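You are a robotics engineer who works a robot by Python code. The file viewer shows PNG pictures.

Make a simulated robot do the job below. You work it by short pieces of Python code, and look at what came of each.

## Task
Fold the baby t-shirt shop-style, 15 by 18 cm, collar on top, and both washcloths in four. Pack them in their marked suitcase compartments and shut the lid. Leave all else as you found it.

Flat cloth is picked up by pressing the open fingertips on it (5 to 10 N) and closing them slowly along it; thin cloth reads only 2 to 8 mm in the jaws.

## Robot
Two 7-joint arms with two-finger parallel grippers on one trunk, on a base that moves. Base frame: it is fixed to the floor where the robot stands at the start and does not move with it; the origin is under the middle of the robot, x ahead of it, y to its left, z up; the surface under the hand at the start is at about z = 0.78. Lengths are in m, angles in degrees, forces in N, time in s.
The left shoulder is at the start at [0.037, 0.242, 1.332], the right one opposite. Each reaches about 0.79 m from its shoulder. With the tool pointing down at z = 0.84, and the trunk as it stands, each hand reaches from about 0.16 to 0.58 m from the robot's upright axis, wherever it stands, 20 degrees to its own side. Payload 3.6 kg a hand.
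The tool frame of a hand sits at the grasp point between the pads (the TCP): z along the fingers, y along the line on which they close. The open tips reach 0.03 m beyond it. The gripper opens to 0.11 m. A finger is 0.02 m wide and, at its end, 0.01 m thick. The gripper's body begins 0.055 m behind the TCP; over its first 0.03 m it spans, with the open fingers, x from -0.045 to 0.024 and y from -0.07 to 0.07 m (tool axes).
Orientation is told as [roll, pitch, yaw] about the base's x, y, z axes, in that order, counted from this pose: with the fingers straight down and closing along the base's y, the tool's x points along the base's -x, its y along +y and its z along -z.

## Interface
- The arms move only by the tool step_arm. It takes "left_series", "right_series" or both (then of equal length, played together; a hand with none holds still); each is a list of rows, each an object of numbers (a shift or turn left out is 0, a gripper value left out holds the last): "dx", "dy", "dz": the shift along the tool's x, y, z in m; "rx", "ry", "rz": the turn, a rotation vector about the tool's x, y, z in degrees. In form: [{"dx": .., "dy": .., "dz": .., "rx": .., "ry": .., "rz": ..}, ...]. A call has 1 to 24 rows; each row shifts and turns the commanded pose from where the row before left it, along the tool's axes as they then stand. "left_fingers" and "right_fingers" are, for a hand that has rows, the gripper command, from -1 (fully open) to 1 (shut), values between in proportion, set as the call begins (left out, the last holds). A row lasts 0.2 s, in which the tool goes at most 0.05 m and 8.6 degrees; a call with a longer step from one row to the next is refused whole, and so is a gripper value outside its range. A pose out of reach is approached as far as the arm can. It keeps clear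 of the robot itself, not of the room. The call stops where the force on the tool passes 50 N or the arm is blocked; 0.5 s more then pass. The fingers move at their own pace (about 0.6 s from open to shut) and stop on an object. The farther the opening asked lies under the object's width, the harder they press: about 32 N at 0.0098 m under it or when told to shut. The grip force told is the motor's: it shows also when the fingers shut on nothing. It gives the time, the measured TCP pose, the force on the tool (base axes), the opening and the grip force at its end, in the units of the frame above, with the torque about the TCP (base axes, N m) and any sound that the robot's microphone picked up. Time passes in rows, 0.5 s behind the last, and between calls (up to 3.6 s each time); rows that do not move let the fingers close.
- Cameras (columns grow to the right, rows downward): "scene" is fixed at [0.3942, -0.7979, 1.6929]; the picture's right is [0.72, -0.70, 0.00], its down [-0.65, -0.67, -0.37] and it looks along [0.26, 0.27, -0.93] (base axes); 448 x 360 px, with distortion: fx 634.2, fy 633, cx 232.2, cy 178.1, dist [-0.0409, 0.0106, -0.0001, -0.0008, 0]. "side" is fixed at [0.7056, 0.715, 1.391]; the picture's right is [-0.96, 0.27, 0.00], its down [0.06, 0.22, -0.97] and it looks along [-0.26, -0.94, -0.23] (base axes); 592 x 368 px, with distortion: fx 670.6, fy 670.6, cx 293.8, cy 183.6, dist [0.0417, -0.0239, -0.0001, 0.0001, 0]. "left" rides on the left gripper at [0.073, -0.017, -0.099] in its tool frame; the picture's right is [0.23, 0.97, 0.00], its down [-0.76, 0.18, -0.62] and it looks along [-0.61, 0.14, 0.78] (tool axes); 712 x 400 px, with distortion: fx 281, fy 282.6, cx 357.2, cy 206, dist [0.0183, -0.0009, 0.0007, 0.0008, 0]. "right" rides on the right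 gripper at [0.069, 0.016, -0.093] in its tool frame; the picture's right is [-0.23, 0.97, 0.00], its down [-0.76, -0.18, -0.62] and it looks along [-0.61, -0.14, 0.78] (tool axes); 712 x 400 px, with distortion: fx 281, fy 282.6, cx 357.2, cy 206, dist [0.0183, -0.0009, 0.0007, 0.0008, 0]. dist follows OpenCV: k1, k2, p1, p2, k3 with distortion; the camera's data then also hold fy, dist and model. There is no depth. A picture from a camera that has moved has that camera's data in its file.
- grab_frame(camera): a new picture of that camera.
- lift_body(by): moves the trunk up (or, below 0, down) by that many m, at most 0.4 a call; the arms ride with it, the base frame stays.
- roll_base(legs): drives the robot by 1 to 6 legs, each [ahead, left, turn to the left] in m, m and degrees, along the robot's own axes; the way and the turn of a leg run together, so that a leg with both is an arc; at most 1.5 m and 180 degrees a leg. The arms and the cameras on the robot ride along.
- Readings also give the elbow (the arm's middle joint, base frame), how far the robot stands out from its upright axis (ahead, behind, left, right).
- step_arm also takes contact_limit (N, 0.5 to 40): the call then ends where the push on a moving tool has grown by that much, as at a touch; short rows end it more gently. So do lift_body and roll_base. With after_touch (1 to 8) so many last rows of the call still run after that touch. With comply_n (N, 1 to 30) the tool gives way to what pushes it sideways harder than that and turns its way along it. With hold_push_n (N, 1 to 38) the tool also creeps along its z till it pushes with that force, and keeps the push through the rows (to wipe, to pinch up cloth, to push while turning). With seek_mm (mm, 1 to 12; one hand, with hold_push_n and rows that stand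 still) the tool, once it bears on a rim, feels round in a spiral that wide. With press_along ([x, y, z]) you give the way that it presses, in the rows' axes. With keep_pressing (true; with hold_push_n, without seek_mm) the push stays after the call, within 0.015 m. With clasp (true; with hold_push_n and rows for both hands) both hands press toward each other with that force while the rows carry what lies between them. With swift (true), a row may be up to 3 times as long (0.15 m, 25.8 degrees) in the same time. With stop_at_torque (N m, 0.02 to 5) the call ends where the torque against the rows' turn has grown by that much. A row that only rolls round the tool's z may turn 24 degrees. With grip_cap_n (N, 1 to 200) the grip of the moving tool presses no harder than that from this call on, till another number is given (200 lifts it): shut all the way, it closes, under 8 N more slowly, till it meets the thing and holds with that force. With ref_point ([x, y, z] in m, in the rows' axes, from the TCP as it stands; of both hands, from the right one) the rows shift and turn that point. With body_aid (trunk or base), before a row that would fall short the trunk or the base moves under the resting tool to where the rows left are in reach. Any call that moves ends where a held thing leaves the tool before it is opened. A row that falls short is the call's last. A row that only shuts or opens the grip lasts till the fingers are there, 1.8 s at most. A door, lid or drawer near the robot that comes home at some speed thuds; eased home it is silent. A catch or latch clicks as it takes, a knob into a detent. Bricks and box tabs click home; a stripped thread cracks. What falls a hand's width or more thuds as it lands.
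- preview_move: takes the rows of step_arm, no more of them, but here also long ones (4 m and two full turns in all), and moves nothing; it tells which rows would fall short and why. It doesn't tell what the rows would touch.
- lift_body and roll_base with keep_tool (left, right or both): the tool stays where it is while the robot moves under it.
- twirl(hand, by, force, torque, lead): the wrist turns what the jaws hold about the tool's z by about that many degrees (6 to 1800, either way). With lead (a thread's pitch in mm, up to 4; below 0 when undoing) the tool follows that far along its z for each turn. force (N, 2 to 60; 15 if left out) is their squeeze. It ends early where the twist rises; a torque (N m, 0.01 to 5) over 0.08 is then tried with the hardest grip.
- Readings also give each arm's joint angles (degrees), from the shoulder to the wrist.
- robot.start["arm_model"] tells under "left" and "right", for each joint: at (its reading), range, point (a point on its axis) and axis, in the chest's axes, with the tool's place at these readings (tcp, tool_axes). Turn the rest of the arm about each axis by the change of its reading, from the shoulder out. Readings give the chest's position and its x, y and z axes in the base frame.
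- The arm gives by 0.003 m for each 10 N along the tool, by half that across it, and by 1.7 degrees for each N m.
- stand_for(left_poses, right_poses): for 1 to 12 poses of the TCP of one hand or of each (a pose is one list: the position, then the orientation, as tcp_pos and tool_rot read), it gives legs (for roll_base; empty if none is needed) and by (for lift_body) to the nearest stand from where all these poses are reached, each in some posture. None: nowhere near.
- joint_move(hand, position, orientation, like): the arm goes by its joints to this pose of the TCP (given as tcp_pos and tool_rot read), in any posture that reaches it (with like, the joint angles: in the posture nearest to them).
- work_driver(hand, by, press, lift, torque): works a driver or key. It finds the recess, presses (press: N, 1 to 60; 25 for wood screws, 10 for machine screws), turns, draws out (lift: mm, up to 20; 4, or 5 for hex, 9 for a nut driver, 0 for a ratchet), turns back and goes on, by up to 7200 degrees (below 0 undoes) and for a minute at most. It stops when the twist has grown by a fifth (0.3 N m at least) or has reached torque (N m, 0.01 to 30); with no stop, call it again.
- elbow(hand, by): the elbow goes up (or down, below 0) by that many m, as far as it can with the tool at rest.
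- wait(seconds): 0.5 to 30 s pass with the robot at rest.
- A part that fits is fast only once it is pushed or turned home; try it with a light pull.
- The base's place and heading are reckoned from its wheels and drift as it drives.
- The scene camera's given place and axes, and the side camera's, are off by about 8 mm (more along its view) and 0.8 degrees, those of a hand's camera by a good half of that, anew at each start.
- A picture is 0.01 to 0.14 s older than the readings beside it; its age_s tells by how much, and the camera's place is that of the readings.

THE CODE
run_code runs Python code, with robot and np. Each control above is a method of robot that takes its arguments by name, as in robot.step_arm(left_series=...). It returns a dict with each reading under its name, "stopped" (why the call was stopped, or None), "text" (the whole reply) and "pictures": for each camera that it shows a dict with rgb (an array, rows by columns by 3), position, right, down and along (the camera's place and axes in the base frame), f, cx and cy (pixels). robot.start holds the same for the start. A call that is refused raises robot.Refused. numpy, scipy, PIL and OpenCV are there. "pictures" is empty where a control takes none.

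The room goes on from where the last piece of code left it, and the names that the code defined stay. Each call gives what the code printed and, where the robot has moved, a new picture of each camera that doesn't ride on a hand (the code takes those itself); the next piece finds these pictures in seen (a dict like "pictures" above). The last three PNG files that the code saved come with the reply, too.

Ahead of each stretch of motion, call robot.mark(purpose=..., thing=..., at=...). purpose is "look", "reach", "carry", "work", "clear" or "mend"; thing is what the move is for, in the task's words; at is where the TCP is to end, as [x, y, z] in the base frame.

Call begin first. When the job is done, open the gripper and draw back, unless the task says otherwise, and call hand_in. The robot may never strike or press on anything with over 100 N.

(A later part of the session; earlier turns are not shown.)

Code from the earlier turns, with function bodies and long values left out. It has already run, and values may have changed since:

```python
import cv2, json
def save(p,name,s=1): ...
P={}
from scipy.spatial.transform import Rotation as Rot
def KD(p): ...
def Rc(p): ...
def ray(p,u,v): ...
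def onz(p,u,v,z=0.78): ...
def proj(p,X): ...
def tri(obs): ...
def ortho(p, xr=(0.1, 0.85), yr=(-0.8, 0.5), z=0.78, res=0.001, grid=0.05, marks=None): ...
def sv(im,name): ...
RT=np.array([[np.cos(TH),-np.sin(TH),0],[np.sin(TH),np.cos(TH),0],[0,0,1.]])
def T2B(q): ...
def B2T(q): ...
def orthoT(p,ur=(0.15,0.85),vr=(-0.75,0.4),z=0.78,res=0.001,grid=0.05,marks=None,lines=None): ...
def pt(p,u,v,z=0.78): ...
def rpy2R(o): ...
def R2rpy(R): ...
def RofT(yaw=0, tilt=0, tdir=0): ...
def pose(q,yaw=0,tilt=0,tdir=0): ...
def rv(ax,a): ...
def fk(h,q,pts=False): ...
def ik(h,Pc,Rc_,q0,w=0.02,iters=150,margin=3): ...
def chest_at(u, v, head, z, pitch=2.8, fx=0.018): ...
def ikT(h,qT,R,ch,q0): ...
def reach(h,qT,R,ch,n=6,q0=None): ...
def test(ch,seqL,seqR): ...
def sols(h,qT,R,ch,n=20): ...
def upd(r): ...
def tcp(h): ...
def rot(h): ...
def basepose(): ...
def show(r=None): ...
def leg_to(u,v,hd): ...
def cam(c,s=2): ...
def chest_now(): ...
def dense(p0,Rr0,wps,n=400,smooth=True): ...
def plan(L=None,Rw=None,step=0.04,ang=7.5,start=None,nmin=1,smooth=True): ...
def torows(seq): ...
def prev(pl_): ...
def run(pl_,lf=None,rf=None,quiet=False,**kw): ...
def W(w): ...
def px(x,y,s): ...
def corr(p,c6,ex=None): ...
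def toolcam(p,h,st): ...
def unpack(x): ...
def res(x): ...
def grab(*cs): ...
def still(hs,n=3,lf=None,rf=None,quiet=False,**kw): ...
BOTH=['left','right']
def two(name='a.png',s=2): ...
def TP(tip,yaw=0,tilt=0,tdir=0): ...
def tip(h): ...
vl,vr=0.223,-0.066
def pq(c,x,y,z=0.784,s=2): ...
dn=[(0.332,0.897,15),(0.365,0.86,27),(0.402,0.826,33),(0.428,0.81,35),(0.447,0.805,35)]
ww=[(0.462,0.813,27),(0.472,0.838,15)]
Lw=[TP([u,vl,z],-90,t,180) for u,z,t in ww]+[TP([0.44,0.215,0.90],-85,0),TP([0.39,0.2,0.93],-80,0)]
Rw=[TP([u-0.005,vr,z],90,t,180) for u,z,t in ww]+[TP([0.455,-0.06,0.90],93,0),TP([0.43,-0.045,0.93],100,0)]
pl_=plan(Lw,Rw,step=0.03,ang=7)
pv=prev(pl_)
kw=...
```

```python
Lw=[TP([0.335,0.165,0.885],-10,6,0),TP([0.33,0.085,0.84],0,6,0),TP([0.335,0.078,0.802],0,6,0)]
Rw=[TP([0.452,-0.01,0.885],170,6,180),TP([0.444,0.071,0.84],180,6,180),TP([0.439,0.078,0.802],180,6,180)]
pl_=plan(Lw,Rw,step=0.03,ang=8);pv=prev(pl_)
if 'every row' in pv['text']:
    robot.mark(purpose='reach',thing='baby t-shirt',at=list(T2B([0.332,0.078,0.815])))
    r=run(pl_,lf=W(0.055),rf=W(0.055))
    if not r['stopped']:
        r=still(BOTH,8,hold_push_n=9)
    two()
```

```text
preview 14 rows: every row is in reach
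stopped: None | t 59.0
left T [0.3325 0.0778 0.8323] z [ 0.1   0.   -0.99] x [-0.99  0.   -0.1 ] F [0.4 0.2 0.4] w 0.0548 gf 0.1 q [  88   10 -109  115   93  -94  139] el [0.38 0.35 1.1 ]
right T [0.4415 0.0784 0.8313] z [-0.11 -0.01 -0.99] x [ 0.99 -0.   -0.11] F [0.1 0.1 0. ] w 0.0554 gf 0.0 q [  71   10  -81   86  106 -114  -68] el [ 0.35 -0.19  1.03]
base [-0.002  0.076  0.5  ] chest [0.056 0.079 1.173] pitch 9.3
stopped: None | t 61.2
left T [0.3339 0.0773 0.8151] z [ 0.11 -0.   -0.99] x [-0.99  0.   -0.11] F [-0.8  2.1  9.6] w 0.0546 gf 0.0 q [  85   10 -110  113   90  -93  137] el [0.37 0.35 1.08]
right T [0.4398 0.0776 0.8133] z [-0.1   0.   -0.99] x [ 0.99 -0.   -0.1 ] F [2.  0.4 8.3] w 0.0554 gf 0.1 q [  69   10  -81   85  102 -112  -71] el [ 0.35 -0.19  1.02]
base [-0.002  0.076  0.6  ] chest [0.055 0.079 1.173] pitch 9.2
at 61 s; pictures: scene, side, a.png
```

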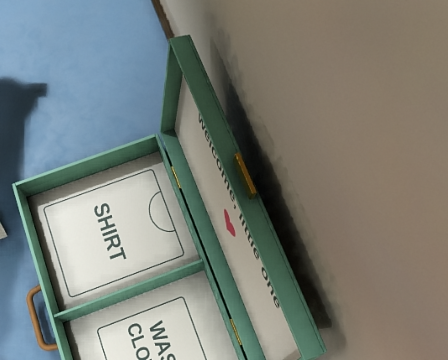

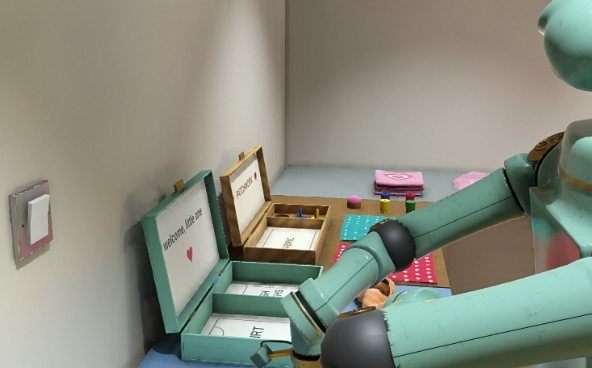

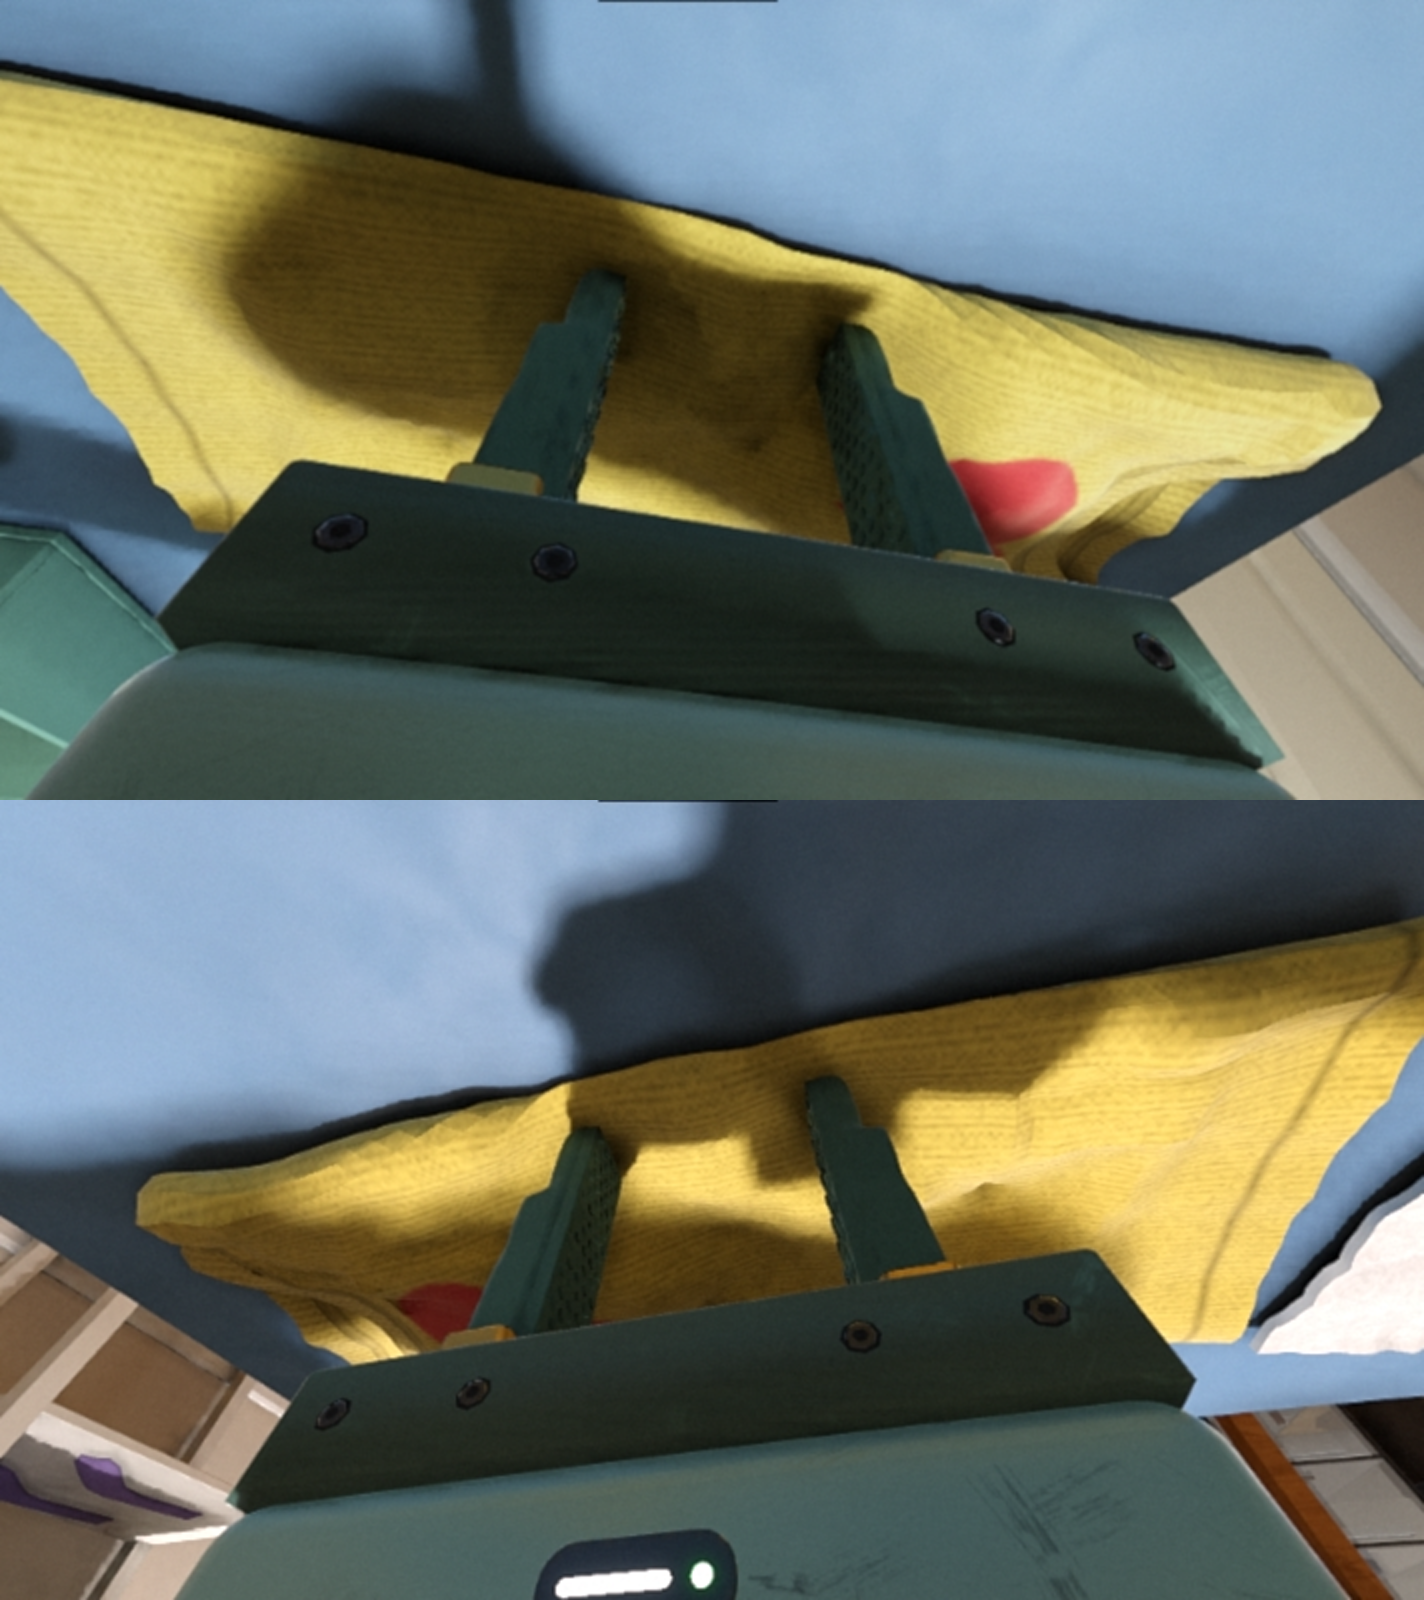

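```python
r=still(BOTH,7,lf=1,rf=1,hold_push_n=9,grip_cap_n=30)
two()
```

```text
stopped: None | t 64.5
left T [0.3341 0.0769 0.8155] z [ 0.11  0.   -0.99] x [-0.99 -0.   -0.11] F [ 1.2 -0.5  7.6] w 0.0076 gf 29.4 q [  85   10 -110  113   90  -93  137] el [0.37 0.35 1.08]
right T [0.4398 0.0779 0.8135] z [-0.11  0.   -0.99] x [ 0.99 -0.   -0.11] F [-0.2  1.1 11. ] w 0.007 gf 25.6 q [  69   10  -81   84  103 -112  -71] el [ 0.35 -0.19  1.02]
base [-0.002  0.076  0.5  ] chest [0.055 0.078 1.172] pitch 9.2
at 65 s; pictures: scene, side, a.png
```

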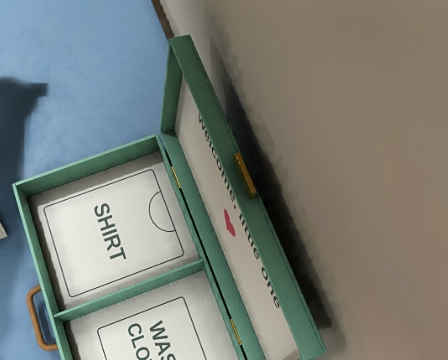

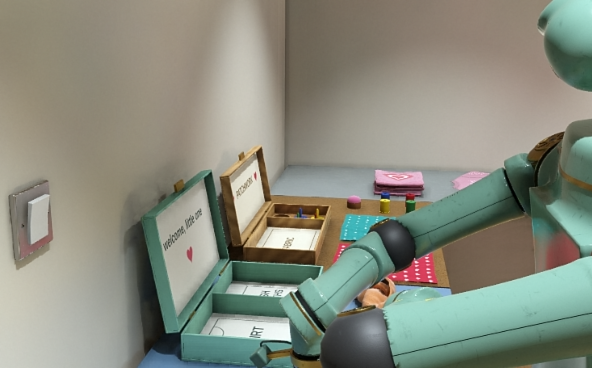

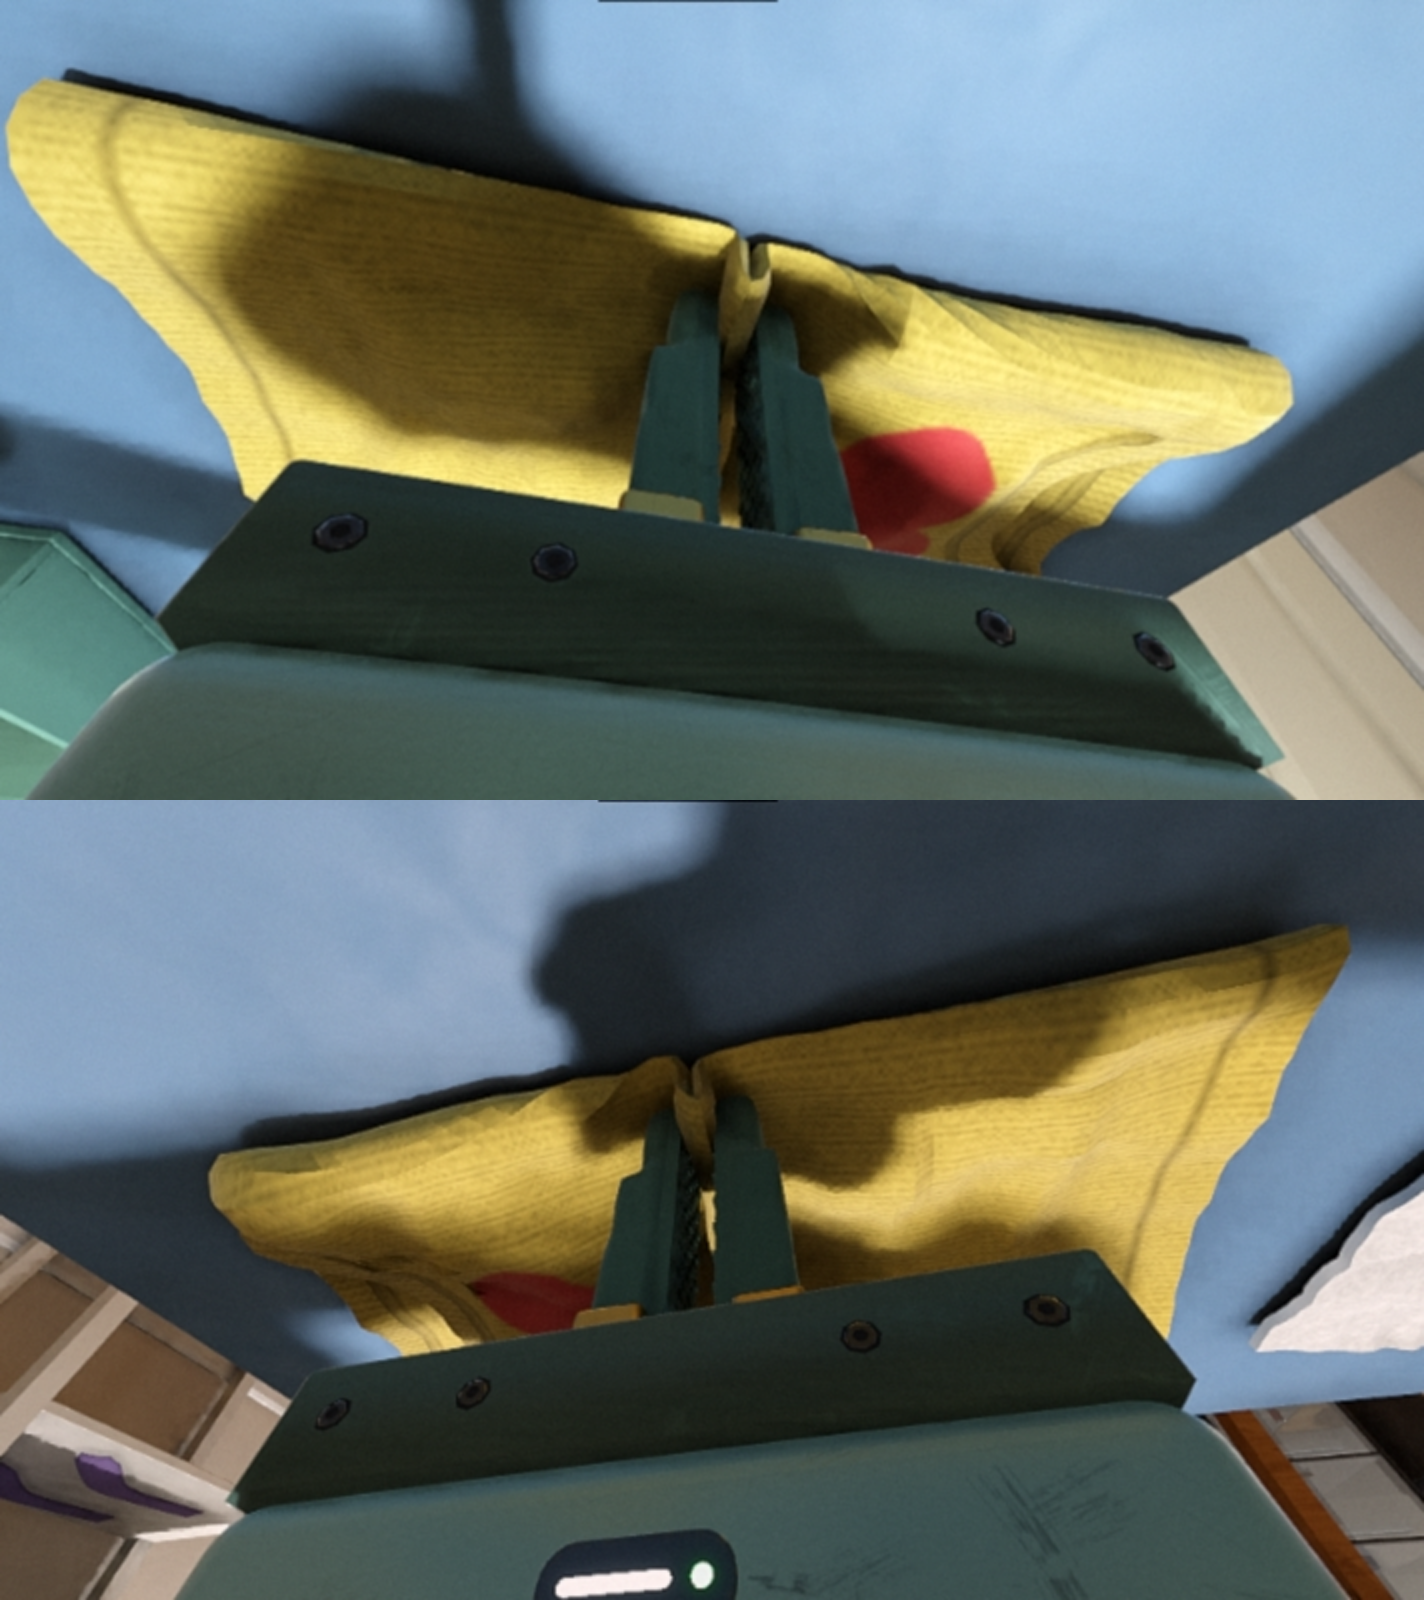

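```python
def pair(c,phi,half,out=6,lean=0,ldir=0):
    d=np.array([np.cos(np.radians(phi)),np.sin(np.radians(phi)),0]);res_=[]
    ax=np.array([np.sin(np.radians(ldir)),-np.cos(np.radians(ldir)),0])
    Ln=RT@Rot.from_rotvec(ax*np.radians(lean)).as_matrix()@RT.T
    for s,yaw,td in [(1,phi-180,phi+180),(-1,phi,phi)]:
        R_=Ln@RofT(yaw,out,td); res_.append((np.array(c,float)+s*half*d-0.03*B2T(R_[:,2]),R_))
    return res_
def pplan(lst,**kw):
    q=[pair(*a) for a in lst]; return plan([x[0] for x in q],[x[1] for x in q],**kw)
print(tip('left'),tip('right'))
hf=0.0505
lst=[([0.387,0.078,0.86],180,hf),([0.39,0.078,0.955],180,hf)]+[([0.39+0.06*s,0.078,0.955+0.075*min(1,1.6*s)],180-90*s,hf) for s in np.linspace(1/6,1,6)]
pl_=pplan(lst,step=0.02,ang=7);pv=prev(pl_)
if 'every row' in pv['text']:
    robot.mark(purpose='work',thing='baby t-shirt',at=list(T2B([0.45,0.128,1.06])))
    r=run(pl_);two()
```

```text
[0.33729524 0.07699302 0.78566991] [0.43656854 0.07794675 0.78366986]
preview 22 rows: every row is in reach
stopped: None | t 69.4
left T [0.4508 0.1327 1.0563] z [-0.01 -0.1  -0.99] x [-0.    0.99 -0.1 ] F [ 0.3 -0.2  0.1] w 0.0068 gf 26.4 q [  95   23  -72  103  137 -127   35] el [0.37 0.42 1.16]
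right T [0.4501 0.0243 1.0562] z [-0.01  0.1  -1.  ] x [ 0.  -1.  -0.1] F [-0.   0.9  0.4] w 0.0068 gf 24.2 q [ 113   26  -93  104  136 -102   19] el [ 0.36 -0.27  1.24]
base [-0.002  0.076  0.5  ] chest [0.055 0.078 1.173] pitch 9.2
at 69 s; pictures: scene, side, a.png
```

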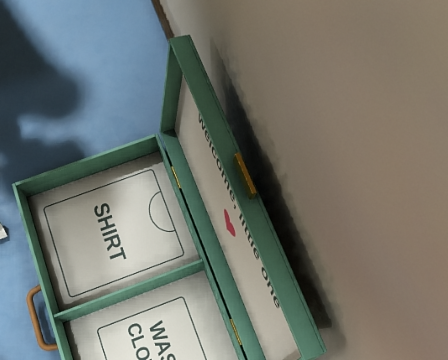

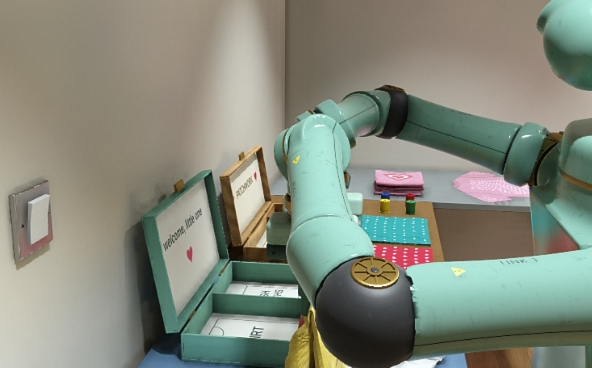

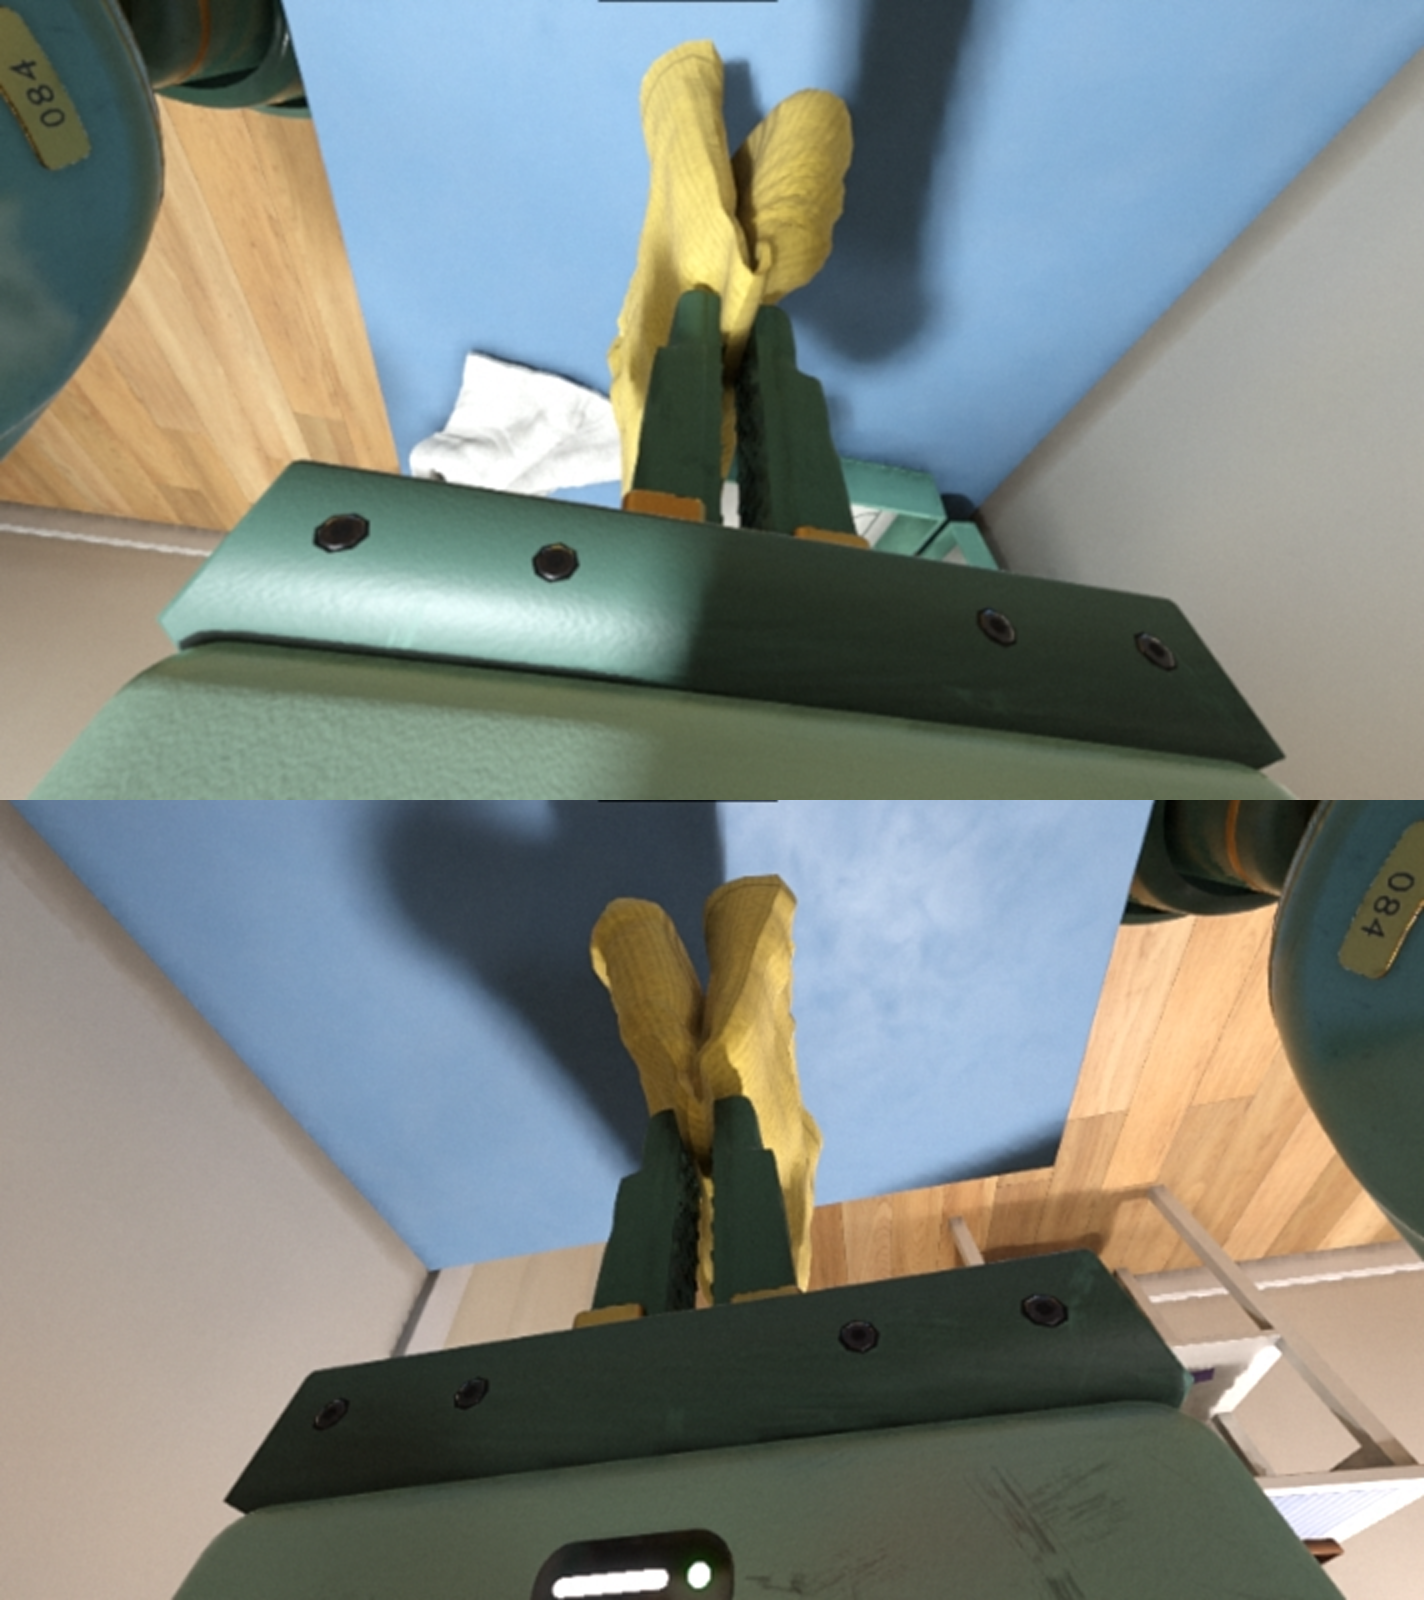

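```python
robot.mark(purpose='carry',thing='baby t-shirt',at=list(T2B([0.54,-0.207,0.845])))
r=upd(robot.roll_base(legs=[leg_to(0.0,-0.262,0.3)]));show(r)
two('b.png');grab('side','scene')
kw=dict(ur=(0.2,0.8),vr=(-0.62,0.0),z=0.785,res=0.001)
sv(np.hstack([orthoT(P['left'],**kw),orthoT(P['right'],**kw)]),'a.png')
sv(cam('side',2.5),'c.png')
```

```text
stopped: None | t 71.9
left T [ 0.4517 -0.1963  1.0557] z [-0.   -0.1  -0.99] x [-0.    0.99 -0.1 ] F [ 0.3 -0.3 -0.1] w 0.0068 gf 26.9 q [  95   23  -72  103  136 -127   35] el [0.37 0.09 1.16]
right T [ 0.4511 -0.3049  1.0558] z [-0.01  0.1  -1.  ] x [ 0.  -1.  -0.1] F [ 0.1  0.9 -0.3] w 0.0068 gf 24.3 q [ 113   26  -93  103  136 -102   19] el [ 0.36 -0.6   1.24]
base [ 0.001 -0.254  0.1  ] chest [ 0.057 -0.25   1.174] pitch 9.2
at 73 s; pictures: scene, side, b.png, a.png, c.png
```

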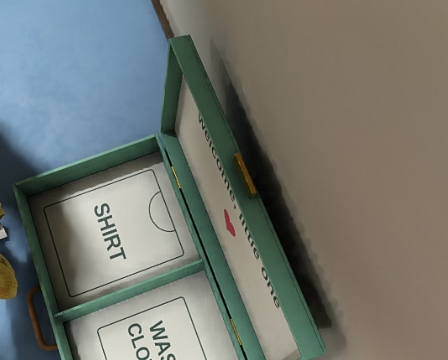

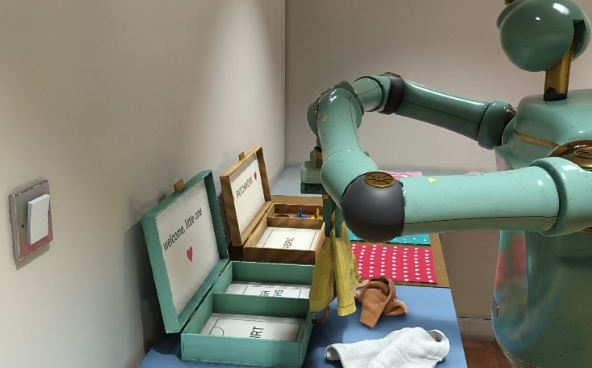

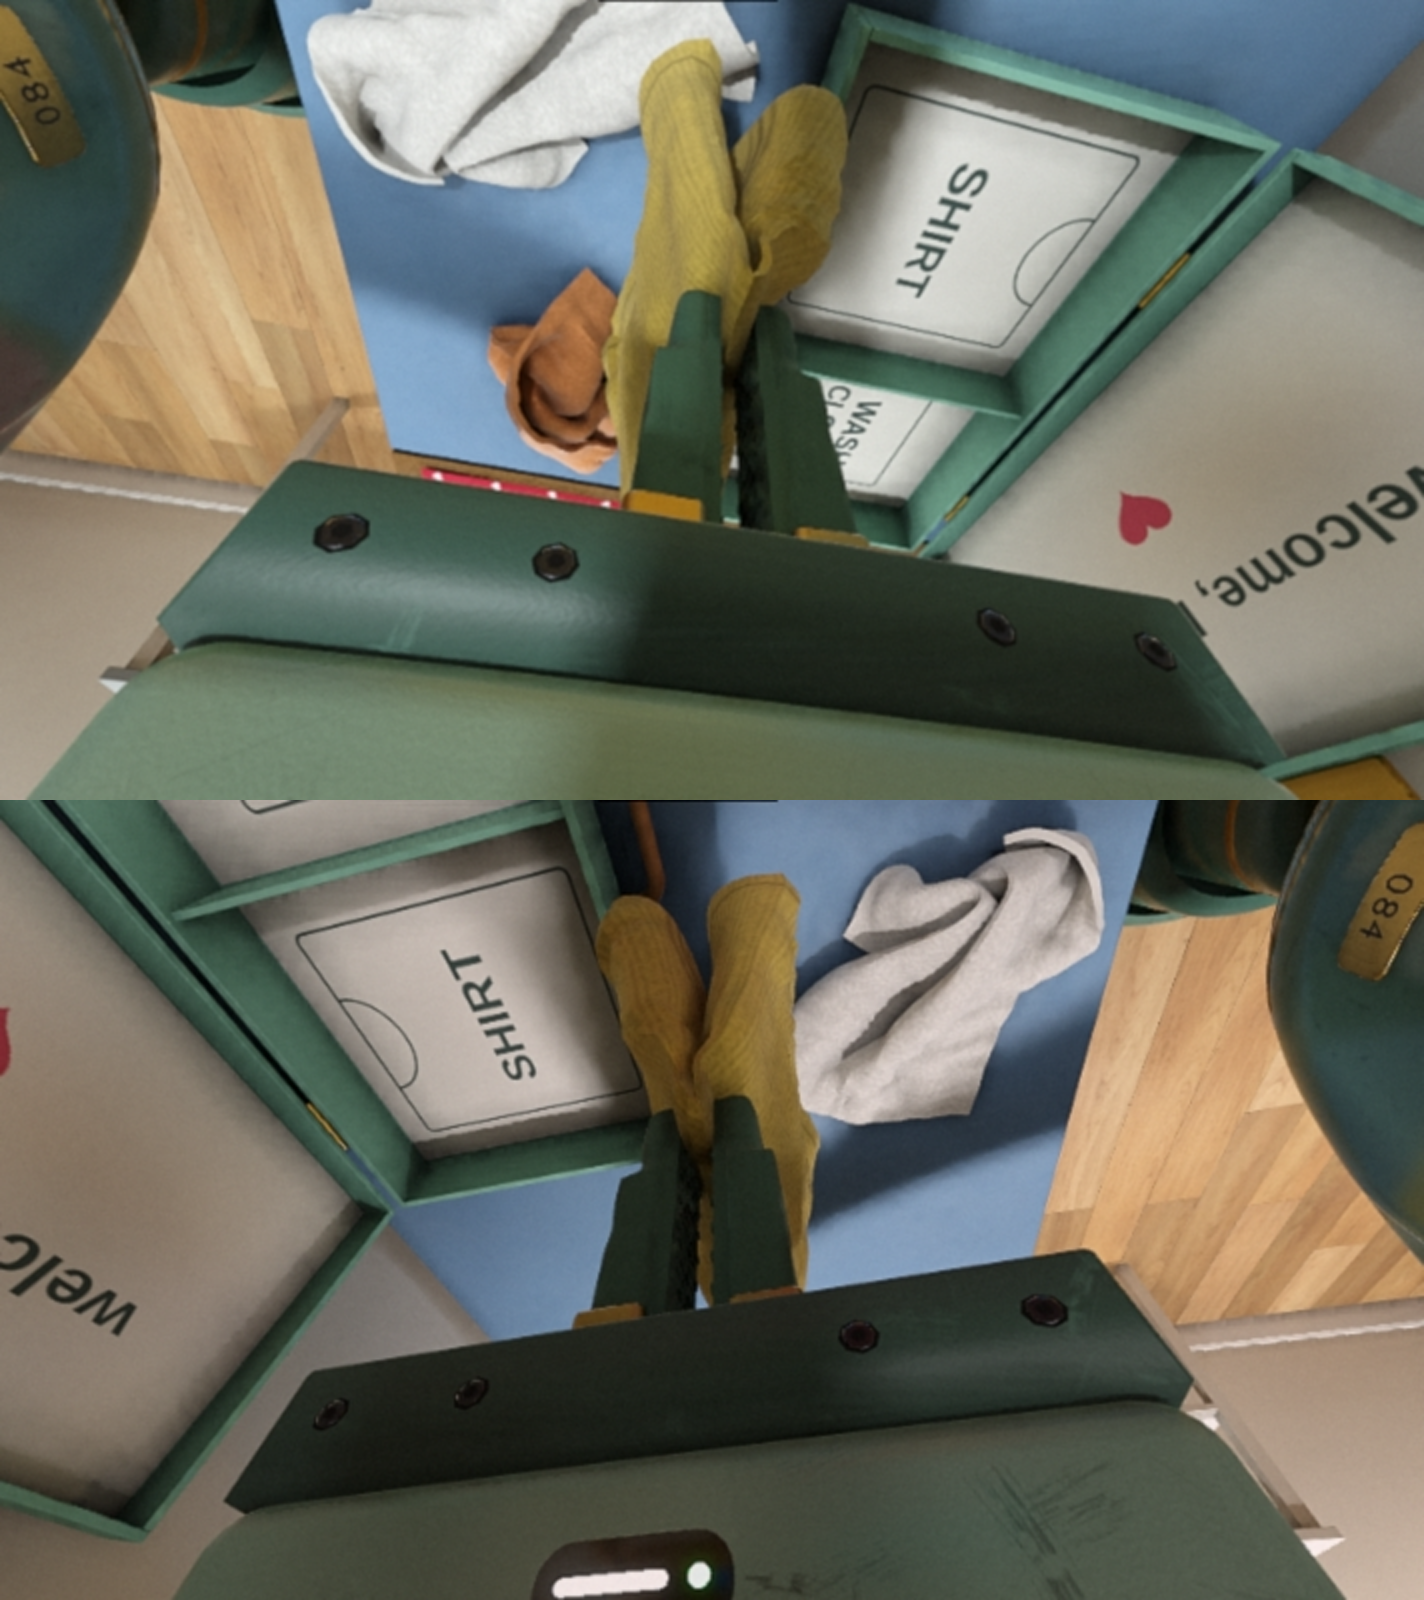

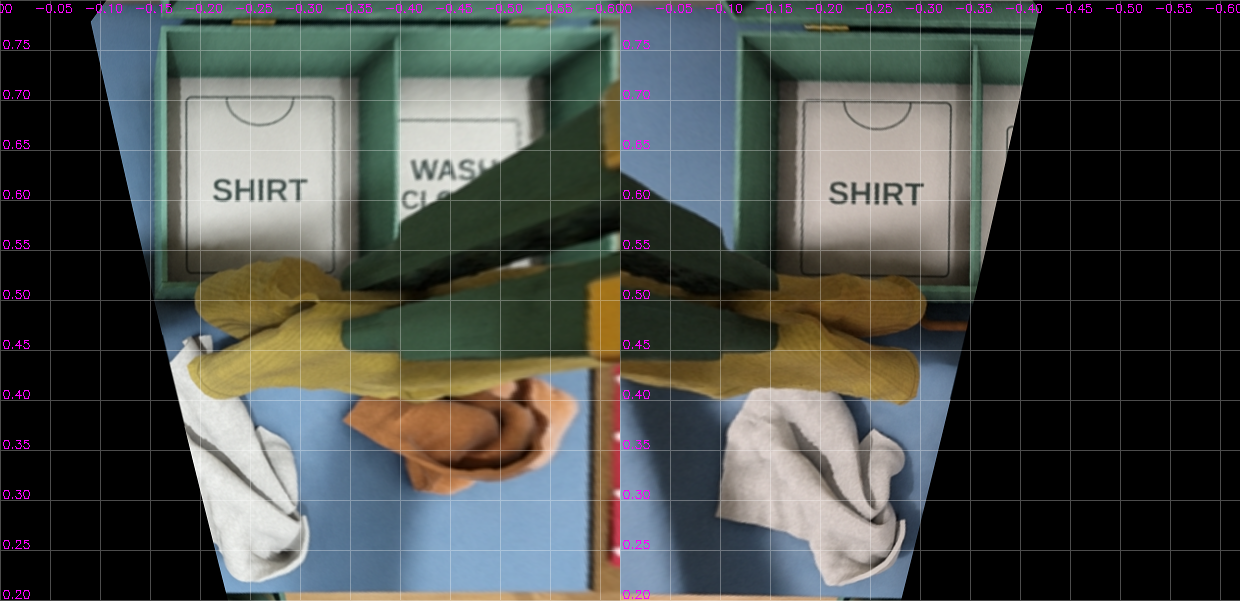

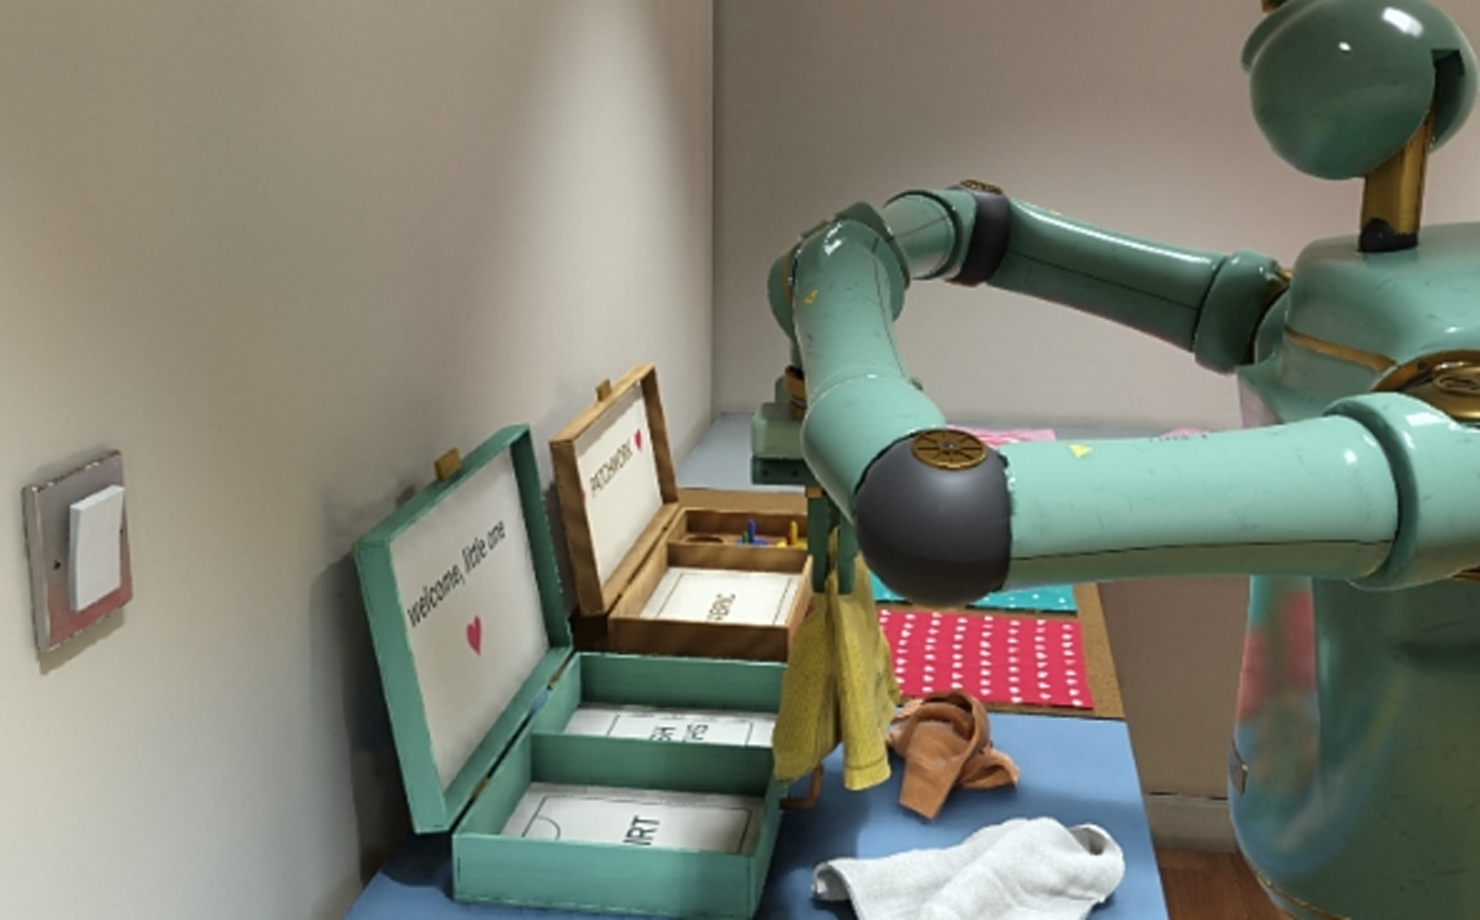

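```python
vc=-0.258
a=[(0.56,1.028,10),(0.64,1.0,22),(0.672,0.958,25),(0.693,0.927,25)]
b=[(0.662,0.90,25),(0.61,0.862,25),(0.572,0.83,22),(0.552,0.816,20)]
pv=prev(pplan([([u,vc,z],90,hf,6,t,0) for u,z,t in a+b],step=0.03))
if 'every row' in pv['text']:
    r=run(pplan([([u,vc,z],90,hf,6,t,0) for u,z,t in a],step=0.018,ang=5));two();grab('side','scene')
    sv(np.hstack([cam('side',2.5)[400:920,300:1100],cv2.resize(cam('scene',2)[120:640,0:600],None,fx=1,fy=1)]),'b.png')
```

```text
preview 16 rows: every row is in reach
stopped: None | t 76.5
left T [ 0.6803 -0.2049  0.9542] z [ 0.42 -0.11 -0.9 ] x [ 0.05  0.99 -0.1 ] F [0.4 0.3 0. ] w 0.0066 gf 26.1 q [ 80   5 -60  56  75 -95 -20] el [ 0.38 -0.01  1.08]
right T [ 0.6809 -0.3128  0.9538] z [ 0.42  0.11 -0.9 ] x [ 0.05 -0.99 -0.09] F [ 0.1 -0.2 -0.2] w 0.0068 gf 24.1 q [ 93  12 -88  59  92 -79 -18] el [ 0.39 -0.53  1.14]
base [ 0.    -0.254  0.1  ] chest [ 0.056 -0.251  1.174] pitch 9.2
at 77 s; pictures: scene, side, a.png, b.png
```

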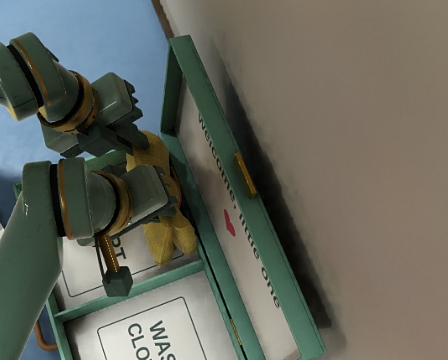

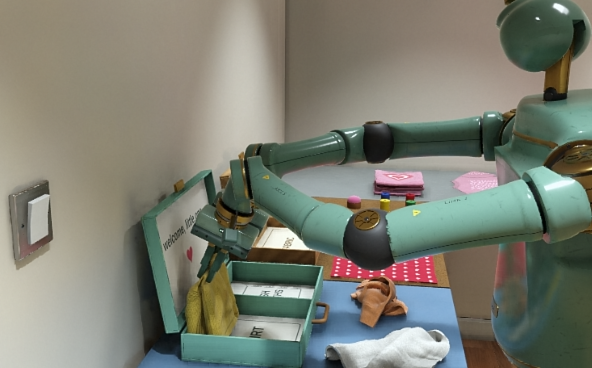

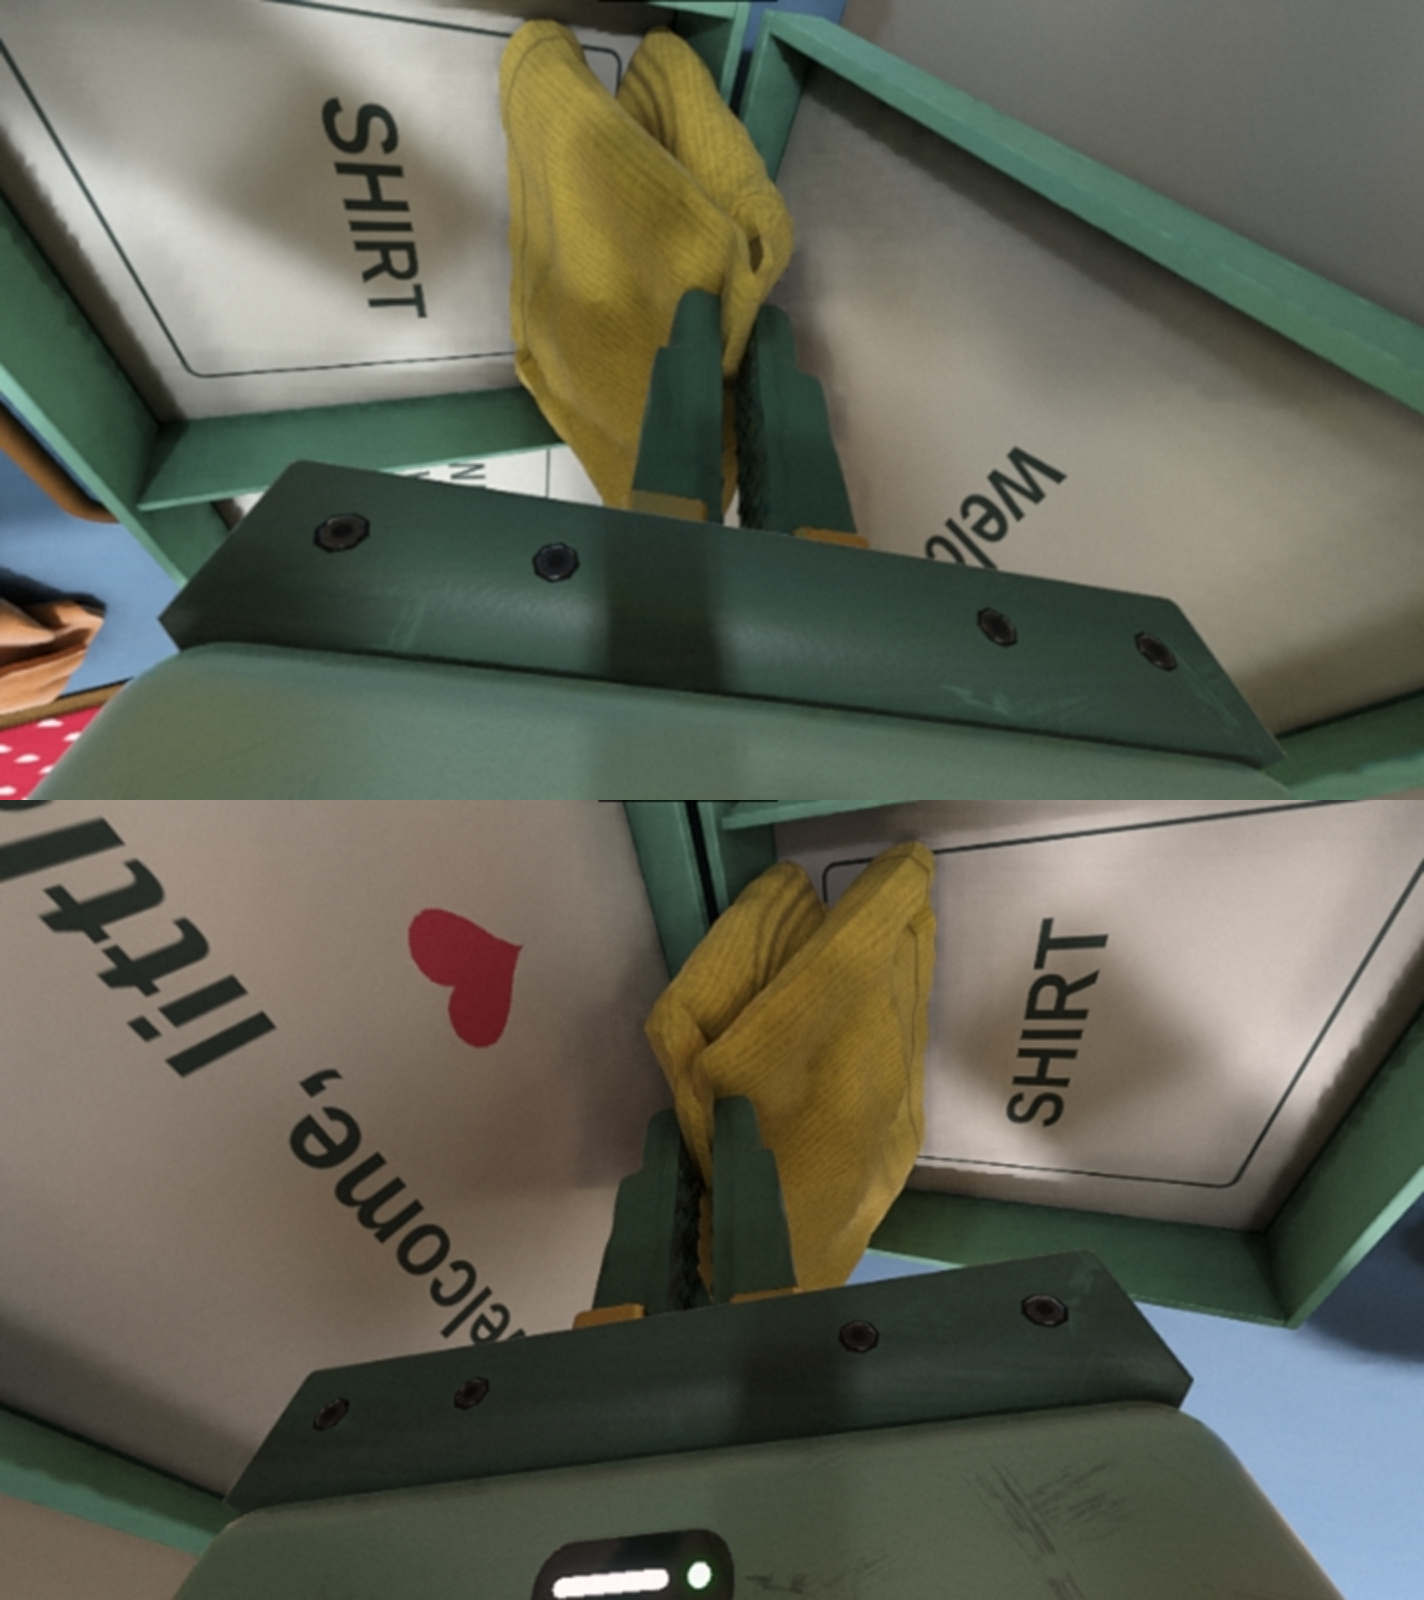

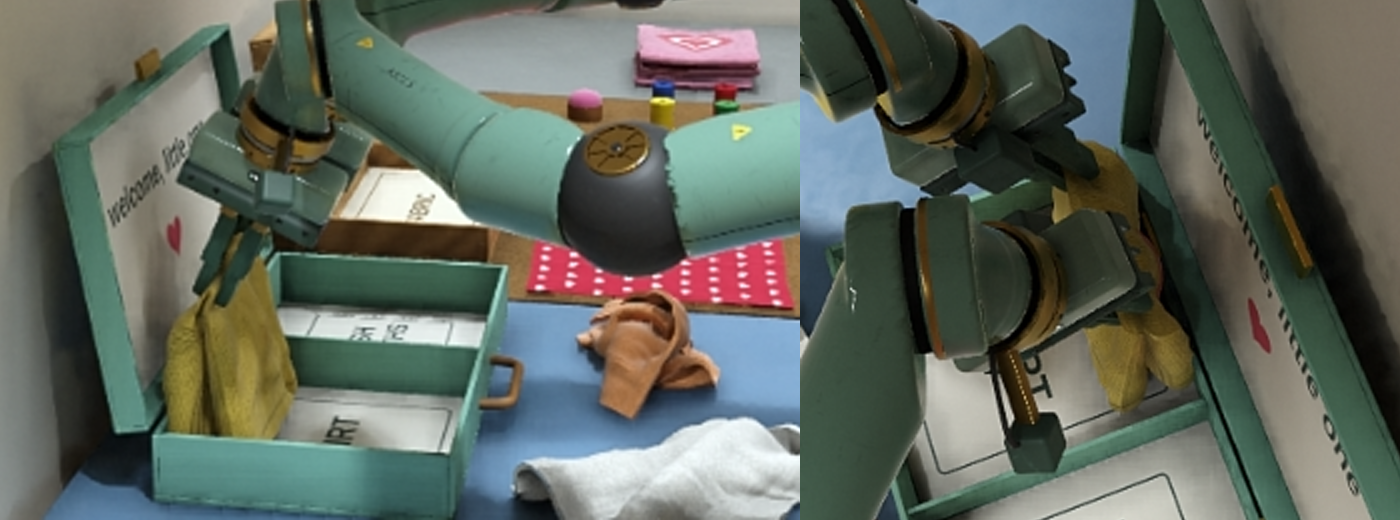

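```python
r=run(pplan([([u,vc,z],90,hf,6,t,0) for u,z,t in b],step=0.014,ang=5));two();grab('side','scene')
sv(np.hstack([cam('side',2.5)[400:920,300:1100],cv2.resize(cam('scene',2)[120:640,0:600],None,fx=1,fy=1)]),'b.png')
```

```text
stopped: None | t 80.0
left T [ 0.5424 -0.2048  0.8429] z [ 0.34 -0.1  -0.93] x [ 0.03  1.   -0.09] F [ 0.8  0.1 -0.3] w 0.0066 gf 25.9 q [  62   18  -67   91   70 -101    3] el [0.32 0.06 1.  ]
right T [ 0.5422 -0.3107  0.8441] z [ 0.34  0.1  -0.93] x [ 0.03 -0.99 -0.1 ] F [ 0.4 -0.1  0.1] w 0.0068 gf 24.6 q [ 85  23 -98  92  79 -78   9] el [ 0.36 -0.59  1.09]
base [ 0.    -0.254  0.1  ] chest [ 0.056 -0.251  1.174] pitch 9.2
at 80 s; pictures: scene, side, a.png, b.png
```

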